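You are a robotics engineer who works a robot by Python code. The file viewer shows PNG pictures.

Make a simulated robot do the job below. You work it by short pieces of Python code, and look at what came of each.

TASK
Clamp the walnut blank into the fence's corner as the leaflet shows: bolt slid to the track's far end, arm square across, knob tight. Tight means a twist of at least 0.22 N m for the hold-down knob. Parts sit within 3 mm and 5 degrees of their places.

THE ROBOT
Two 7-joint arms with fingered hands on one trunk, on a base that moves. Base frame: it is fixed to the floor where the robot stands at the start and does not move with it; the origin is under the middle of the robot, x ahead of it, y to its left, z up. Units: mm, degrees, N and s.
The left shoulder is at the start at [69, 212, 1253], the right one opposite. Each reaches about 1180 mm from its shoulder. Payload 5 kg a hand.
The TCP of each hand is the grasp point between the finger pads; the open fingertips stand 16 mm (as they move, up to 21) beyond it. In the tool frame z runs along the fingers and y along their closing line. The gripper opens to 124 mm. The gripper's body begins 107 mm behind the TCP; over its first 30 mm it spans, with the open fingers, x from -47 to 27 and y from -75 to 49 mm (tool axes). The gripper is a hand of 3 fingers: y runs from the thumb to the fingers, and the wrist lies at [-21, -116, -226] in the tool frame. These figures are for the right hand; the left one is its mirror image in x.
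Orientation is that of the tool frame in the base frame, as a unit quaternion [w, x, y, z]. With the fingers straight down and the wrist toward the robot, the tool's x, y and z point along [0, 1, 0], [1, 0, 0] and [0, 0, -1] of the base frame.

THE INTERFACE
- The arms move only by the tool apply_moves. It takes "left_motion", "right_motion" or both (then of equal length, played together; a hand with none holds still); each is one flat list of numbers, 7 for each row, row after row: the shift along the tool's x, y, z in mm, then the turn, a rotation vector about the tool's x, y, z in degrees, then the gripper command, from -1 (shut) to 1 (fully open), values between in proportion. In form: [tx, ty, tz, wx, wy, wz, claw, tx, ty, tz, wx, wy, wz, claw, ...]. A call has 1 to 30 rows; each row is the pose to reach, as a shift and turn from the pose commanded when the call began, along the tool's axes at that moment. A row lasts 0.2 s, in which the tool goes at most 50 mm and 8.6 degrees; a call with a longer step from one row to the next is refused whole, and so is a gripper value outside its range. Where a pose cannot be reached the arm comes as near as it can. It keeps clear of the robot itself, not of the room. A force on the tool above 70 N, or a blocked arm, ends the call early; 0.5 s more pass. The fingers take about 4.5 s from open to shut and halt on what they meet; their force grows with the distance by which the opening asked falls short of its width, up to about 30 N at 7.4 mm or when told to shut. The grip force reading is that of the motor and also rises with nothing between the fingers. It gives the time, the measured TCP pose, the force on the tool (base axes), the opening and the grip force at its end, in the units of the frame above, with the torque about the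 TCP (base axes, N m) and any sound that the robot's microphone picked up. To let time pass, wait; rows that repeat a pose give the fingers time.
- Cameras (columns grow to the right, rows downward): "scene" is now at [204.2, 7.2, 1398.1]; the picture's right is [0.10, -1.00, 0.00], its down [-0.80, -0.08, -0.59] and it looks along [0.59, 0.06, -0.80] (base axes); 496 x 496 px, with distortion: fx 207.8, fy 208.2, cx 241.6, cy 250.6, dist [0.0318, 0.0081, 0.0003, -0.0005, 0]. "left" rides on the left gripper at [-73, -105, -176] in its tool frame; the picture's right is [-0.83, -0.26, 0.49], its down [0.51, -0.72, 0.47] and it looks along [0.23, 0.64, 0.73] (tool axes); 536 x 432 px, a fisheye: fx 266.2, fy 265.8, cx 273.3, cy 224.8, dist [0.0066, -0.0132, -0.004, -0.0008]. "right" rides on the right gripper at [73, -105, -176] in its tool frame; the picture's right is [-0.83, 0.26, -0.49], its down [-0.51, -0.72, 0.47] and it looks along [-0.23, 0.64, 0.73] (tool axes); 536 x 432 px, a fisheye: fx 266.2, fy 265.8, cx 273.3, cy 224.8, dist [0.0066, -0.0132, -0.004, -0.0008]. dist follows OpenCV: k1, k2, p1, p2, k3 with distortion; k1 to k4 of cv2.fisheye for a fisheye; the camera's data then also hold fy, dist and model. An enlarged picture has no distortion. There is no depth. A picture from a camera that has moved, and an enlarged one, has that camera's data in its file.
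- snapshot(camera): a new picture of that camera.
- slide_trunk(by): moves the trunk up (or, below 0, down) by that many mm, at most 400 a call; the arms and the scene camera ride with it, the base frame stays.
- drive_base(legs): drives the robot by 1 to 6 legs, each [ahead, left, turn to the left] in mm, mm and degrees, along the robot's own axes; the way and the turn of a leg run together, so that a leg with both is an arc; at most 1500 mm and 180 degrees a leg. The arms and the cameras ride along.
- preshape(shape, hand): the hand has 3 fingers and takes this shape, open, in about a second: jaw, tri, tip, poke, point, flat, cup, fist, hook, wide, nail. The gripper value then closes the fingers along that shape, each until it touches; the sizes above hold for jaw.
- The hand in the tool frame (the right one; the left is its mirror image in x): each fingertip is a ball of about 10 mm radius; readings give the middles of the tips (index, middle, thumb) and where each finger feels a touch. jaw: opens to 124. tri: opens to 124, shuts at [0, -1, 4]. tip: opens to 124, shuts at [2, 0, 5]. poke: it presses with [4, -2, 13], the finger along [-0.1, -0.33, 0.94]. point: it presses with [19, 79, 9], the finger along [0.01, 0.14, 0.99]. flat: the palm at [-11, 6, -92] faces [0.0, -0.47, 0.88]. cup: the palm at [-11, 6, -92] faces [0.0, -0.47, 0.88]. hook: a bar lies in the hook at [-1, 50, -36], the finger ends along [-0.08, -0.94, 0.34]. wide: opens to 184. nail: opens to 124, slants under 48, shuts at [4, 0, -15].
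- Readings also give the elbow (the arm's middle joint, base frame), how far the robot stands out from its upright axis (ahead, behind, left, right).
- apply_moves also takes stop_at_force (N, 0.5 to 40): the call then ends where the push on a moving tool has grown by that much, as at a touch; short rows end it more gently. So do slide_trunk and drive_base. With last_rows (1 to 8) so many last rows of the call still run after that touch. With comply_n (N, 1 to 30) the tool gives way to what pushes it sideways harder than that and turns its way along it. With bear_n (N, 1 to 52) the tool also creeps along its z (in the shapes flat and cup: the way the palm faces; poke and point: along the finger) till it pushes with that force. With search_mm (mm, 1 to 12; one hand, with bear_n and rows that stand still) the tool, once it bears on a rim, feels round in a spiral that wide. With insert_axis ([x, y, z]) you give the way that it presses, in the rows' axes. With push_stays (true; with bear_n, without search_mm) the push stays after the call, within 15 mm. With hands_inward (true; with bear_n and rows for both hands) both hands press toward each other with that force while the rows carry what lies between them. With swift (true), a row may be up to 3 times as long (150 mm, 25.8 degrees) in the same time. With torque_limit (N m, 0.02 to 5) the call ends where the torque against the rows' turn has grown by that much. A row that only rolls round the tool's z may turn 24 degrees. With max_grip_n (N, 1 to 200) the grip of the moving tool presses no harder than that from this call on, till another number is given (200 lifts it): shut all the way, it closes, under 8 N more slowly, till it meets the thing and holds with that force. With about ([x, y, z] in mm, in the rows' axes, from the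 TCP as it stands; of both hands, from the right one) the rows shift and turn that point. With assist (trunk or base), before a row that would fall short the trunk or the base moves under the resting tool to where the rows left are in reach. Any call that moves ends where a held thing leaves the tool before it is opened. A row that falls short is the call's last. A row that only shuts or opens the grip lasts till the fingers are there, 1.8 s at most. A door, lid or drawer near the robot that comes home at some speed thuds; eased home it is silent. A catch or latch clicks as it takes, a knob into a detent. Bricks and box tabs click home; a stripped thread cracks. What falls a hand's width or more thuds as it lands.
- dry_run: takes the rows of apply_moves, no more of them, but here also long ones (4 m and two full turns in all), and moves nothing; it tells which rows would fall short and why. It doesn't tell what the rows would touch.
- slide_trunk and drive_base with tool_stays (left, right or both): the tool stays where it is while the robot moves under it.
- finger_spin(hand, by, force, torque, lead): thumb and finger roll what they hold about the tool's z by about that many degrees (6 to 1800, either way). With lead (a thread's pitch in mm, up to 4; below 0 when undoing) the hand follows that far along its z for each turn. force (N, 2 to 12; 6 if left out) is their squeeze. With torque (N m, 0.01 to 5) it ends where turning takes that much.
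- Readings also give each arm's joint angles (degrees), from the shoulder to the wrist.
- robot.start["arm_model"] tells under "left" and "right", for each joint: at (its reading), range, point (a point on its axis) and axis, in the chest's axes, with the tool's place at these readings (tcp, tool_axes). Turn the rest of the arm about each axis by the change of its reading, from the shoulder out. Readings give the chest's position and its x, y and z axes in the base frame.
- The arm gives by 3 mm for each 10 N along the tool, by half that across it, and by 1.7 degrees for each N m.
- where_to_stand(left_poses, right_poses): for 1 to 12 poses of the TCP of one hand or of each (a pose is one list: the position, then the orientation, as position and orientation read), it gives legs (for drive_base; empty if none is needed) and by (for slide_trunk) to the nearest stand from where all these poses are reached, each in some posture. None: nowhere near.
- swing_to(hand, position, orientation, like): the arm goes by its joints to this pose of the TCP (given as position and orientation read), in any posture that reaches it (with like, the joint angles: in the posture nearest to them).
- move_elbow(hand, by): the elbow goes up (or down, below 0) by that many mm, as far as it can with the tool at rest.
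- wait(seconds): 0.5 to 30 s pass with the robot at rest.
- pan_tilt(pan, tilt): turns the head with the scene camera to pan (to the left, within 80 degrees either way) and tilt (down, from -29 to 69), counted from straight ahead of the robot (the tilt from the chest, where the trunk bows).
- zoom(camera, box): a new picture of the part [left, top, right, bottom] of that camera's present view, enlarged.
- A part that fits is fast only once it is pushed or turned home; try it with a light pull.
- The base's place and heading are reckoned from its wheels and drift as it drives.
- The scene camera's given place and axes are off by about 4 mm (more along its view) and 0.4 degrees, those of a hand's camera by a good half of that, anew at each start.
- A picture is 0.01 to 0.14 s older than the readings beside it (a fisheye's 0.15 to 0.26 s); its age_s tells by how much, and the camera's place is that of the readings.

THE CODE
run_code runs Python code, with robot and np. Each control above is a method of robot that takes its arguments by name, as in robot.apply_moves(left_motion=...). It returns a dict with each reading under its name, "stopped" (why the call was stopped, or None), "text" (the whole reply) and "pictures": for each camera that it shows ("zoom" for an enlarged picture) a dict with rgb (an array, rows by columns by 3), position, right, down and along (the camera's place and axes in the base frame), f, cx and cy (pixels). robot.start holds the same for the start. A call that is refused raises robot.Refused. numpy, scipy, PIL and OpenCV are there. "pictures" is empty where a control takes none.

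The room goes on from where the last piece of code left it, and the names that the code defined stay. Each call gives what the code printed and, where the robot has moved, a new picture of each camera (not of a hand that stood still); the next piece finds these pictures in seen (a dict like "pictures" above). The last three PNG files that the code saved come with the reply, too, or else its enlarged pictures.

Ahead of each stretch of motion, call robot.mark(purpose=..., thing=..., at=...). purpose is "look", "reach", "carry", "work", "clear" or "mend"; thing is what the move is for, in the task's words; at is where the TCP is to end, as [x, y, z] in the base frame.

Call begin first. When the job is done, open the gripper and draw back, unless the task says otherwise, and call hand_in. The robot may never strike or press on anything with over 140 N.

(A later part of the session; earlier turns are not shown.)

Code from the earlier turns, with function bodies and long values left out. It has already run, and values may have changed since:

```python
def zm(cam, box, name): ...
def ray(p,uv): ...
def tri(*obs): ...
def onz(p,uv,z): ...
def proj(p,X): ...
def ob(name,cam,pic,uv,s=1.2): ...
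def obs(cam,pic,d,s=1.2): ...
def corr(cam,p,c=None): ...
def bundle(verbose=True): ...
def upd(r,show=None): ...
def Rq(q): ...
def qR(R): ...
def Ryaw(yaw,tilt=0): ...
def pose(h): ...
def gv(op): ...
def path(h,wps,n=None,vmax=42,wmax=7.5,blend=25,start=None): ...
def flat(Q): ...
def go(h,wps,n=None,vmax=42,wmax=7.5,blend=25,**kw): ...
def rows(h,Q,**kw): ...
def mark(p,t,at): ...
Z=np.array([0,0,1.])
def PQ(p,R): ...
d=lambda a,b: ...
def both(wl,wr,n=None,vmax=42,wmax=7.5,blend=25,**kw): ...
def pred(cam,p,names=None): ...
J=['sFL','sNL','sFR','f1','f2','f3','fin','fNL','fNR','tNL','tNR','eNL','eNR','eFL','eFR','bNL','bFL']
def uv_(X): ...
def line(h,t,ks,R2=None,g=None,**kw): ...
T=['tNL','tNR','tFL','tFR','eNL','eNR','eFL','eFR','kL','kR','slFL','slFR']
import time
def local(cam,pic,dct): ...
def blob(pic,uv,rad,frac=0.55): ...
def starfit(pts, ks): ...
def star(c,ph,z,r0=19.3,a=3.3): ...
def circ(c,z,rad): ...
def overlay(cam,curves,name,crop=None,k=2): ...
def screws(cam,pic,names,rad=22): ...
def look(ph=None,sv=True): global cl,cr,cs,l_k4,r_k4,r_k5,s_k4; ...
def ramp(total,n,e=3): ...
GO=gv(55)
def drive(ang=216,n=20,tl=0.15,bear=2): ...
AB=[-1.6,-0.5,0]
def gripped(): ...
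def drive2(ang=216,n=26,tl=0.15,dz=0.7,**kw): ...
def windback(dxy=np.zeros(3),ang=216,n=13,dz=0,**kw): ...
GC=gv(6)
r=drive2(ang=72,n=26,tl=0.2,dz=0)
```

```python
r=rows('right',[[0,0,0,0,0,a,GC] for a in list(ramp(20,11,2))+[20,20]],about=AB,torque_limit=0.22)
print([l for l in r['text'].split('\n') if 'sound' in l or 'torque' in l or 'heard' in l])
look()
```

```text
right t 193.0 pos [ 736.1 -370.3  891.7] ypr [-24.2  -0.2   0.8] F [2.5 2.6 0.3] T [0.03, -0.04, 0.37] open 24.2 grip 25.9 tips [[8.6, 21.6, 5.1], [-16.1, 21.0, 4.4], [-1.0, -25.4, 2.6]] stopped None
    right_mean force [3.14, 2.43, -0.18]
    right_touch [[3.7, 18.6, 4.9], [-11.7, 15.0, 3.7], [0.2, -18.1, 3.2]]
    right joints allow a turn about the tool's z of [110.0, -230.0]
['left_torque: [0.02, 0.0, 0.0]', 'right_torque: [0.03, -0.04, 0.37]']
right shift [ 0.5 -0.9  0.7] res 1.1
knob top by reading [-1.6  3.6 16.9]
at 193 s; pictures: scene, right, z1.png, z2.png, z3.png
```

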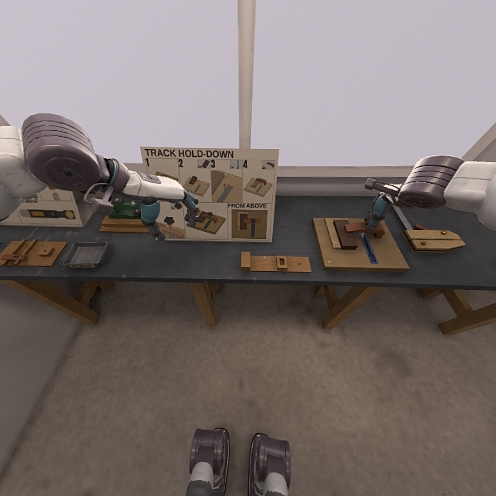

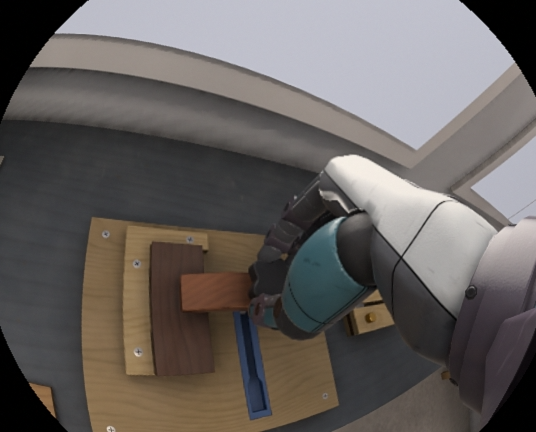

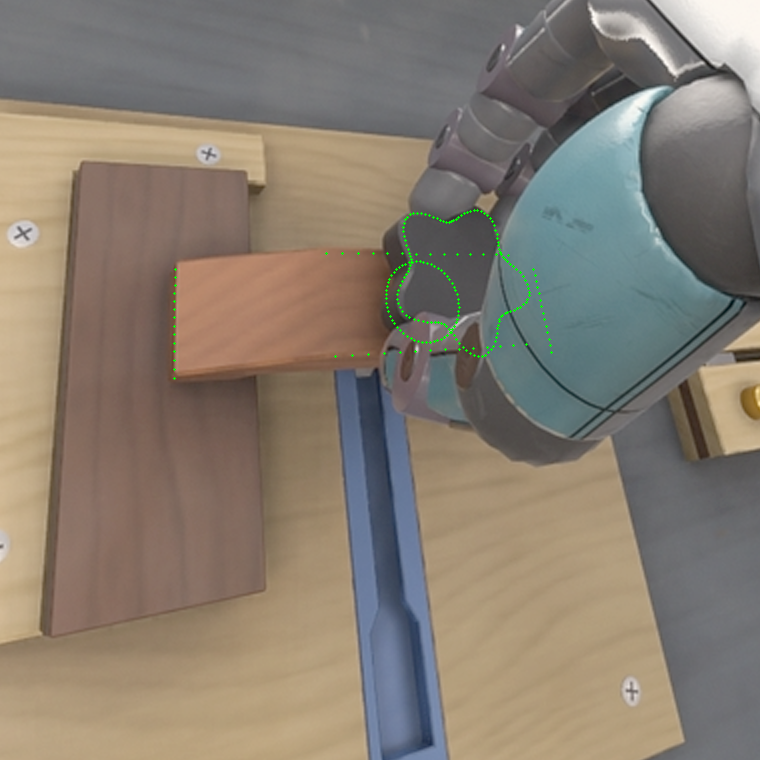

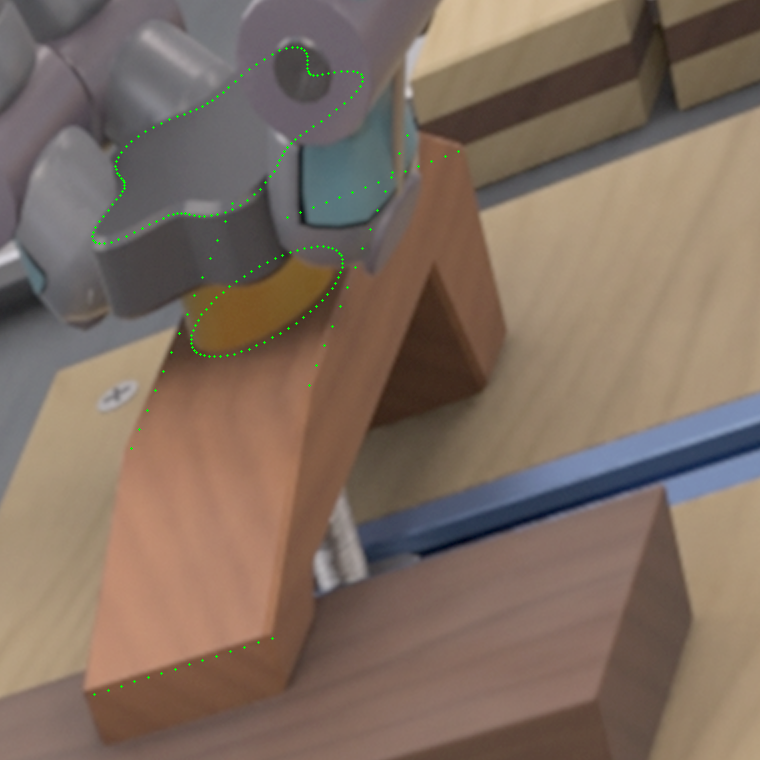

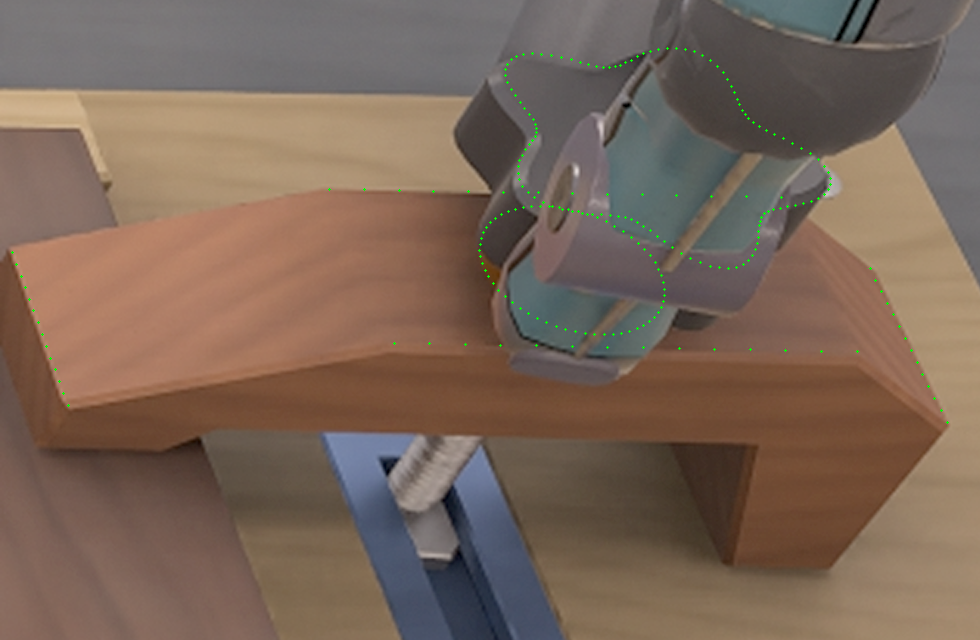

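```python
p,R=pose('right')
mark('clear','knob',[630,-440,1000])
r=rows('right',[[0,0,0,0,0,0,gv(58)]])
r=go('right',[(p+55*Z,None,gv(72)),([630,-440,1000],Ryaw(0),gv(100))],vmax=30,blend=16)
time.sleep(1)
r_f=zm('right',[110,150,290,330],'z1.png')
l_f=zm('left',[300,35,400,120],'z2.png')
s_f=zm('scene',[318,205,400,275],'z3.png')
pred('right',r_f,T+J);pred('scene',s_f,T+J);pred('left',l_f,T+J)
```

```text
right t 195.4 pos [ 736.3 -370.1  891.6] ypr [-23.7  -0.2   0.8] F [ 0.5  0.3 -0.1] T [0.01, -0.02, 0.0] open 56.8 grip 0.0 tips [[8.2, 39.0, 5.0], [-16.3, 38.2, 5.2], [0.3, -40.0, 3.9]] stopped None
    right_mean force [0.12, -0.12, 0.26]
    right joints allow a turn about the tool's z of [110.0, -230.0]
right t 197.7 pos [ 629.5 -439.9 1001.2] ypr [-1.3  0.3 -0. ] F [0.4 0.1 0.3] T [0.02, -0.02, 0.03] open 97.7 grip 0.1 tips [[7.9, 58.2, 5.3], [-15.5, 59.1, 4.7], [-0.4, -60.0, 4.6]] stopped None
    right joints allow a turn about the tool's z of [130.0, -210.0]
{'tNL': (185.6, 441.6), 'tNR': (233.1, 457.9), 'tFL': (292.3, 222.3), 'tFR': (328.0, 238.6), 'eNL': (199.0, 431.1), 'eNR': (231.1, 442.2), 'eFL': (225.9, 375.6), 'eFR': (255.8, 385.9), 'kL': (237.5, 367.5), 'kR': (253.3, 374.6), 'slFL': (295.3, 243.8), 'slFR': (310.1, 250.0), 'sFL': (121.7, 68.2), 'sFR': (442.1, 228.2), 'f1': (153.4, 121.4), 'f2': (73.3, 228.1), 'f3': (261.4, 130.1), 'fin': (189.9, 109.9), 'fNL': (21.8, 249.8), 'fNR': (75.8, 270.8), 'bFL': (106.9, 36.5)}
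{'tNL': (322.7, 393.3), 'tNR': (369.0, 394.1), 'tFL': (241.6, 192.8), 'tFR': (282.6, 193.2), 'eNL': (325.3, 382.8), 'eNR': (356.7, 383.4), 'eFL': (306.4, 335.8), 'eFR': (336.3, 335.7), 'kL': (309.2, 326.7), 'kR': (326.3, 327.8), 'slFL': (260.9, 209.9), 'slFR': (277.3, 209.7), 'sFL': (2.7, 129.5), 'sNL': (70.3, 383.2), 'sFR': (373.1, 136.3), 'f1': (76.4, 158.1), 'f2': (109.6, 265.4), 'f3': (154.4, 123.1), 'fin': (89.8, 134.8), 'fNL': (95.5, 294.7), 'fNR': (141.6, 295.1), 'bNL': (44.7, 411.9)}
{'tNL': (401.6, 231.9), 'tNR': (408.8, 205.0), 'tFL': (161.1, 308.4), 'tFR': (170.2, 284.2), 'eNL': (389.6, 232.0), 'eNR': (394.6, 213.8), 'eFL': (332.4, 250.1), 'eFR': (336.8, 232.9), 'kL': (322.3, 249.9), 'kR': (326.2, 239.8), 'slFL': (183.6, 294.6), 'slFR': (186.8, 285.0), 'sFL': (34.4, 468.9), 'sNL': (350.7, 395.6), 'sFR': (129.8, 241.5), 'f1': (90.6, 405.5), 'f2': (221.5, 370.6), 'f3': (71.4, 359.6), 'fin': (68.0, 399.5), 'fNL': (253.6, 376.4), 'fNR': (263.0, 345.9), 'bNL': (383.5, 410.3), 'bFL': (2.4, 494.4)}
at 198 s; pictures: scene, right, z1.png, z2.png, z3.png
```

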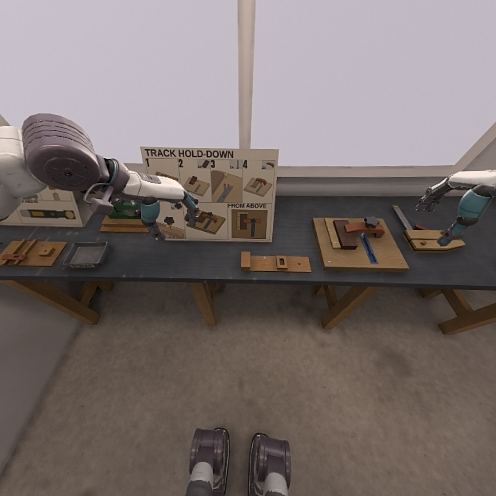

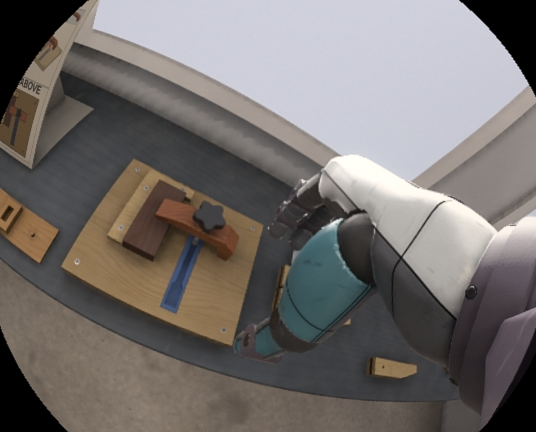

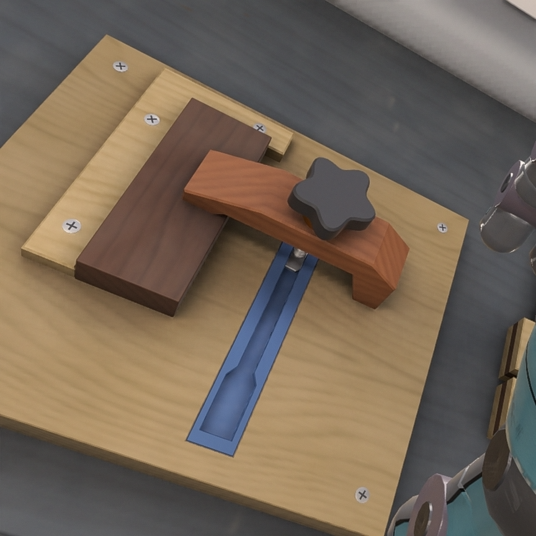

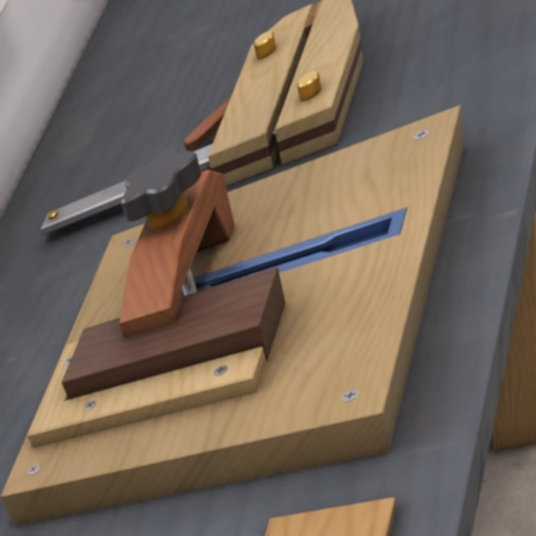

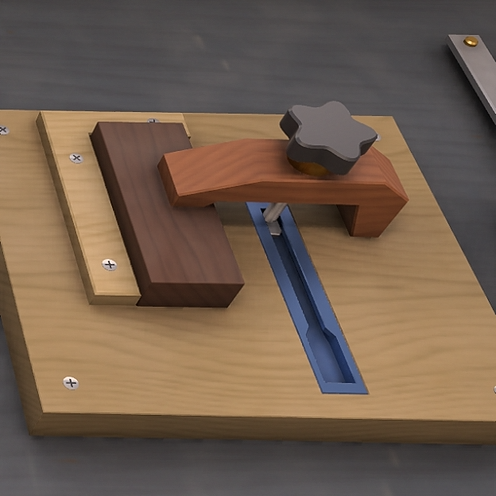

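```python
cr=local('right',r_f,dict(sFL=(121,65.5),f1=(152.5,119),f2=(72,226),sFR=(442.5,227.5),tNL=(186,440),tNR=(234,457)))
cs=local('scene',s_f,dict(sNL=(71,383),f1=(76.5,157.5),f2=(110,265),tNL=(322,393),tNR=(369,394)))
cl=local('left',l_f,dict(sNL=(350,395),f1=(89.5,405),f2=(220.5,370),sFL=(33.5,469)))
M={}
for n,o in dict(blankFL=[(cr,(192,98)),(cs,(97,122)),(cl,(62,383))],blankNL=[(cr,(76,262)),(cs,(150,282)),(cl,(260,324))],blankNR=[(cr,(177,304)),(cs,(244,284)),(cl,(277,267))],blankFR=[(cr,(271,137)),(cs,(184,122)),(cl,(83,329))],
   noseN=[(cr,(184,191)),(cs,(178,194)),(cl,(171,305))],heelN=[(cr,(394,289)),(cs,(409,199)),(cl,(223,175))]).items():
    X,e=tri(*o);M[n]=uv_(X);print(n,M[n],e)
e=M['noseN']-M['heelN'];print('arm off square',np.degrees(np.arctan2(e[0],e[1])))
print('head rear edge',uv_(onz(cr,(291,267),821)),uv_(onz(cs,(276,234),821)),'(-64.8 at the very end)')
```

```text
right shift [-0.2 -0.5 -1.4] res 1.1
scene shift [-0.2  0.1  0. ] res 0.8
left shift [-0.4 -0.1 -0.4] res 0.5
blankFL [ -0.8  -0.1 843.8] [0.1, 0.3, 0.2]
blankNL [-120.8   -0.7  844.4] [0.6, 0.9, 0.4]
blankNR [-120.4  -50.1  844.1] [1.1, 0.4, 0.7]
blankFR [ -0.5 -49.8 844.7] [0.7, 0.9, 0.6]
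noseN [-67.3 -25.6 855.3] [0.5, 0.8, 0.4]
heelN [ -67.7 -150.8  854.4] [0.5, 1.3, 0.8]
arm off square 0.1918267251777089
head rear edge [-64.1 -94.4 821. ] [-64.9 -95.3 821. ] (-64.8 at the very end)
at 198 s; pictures: none, as the robot has not moved
```

Request:
hand_in()

```text
Handed in.
```

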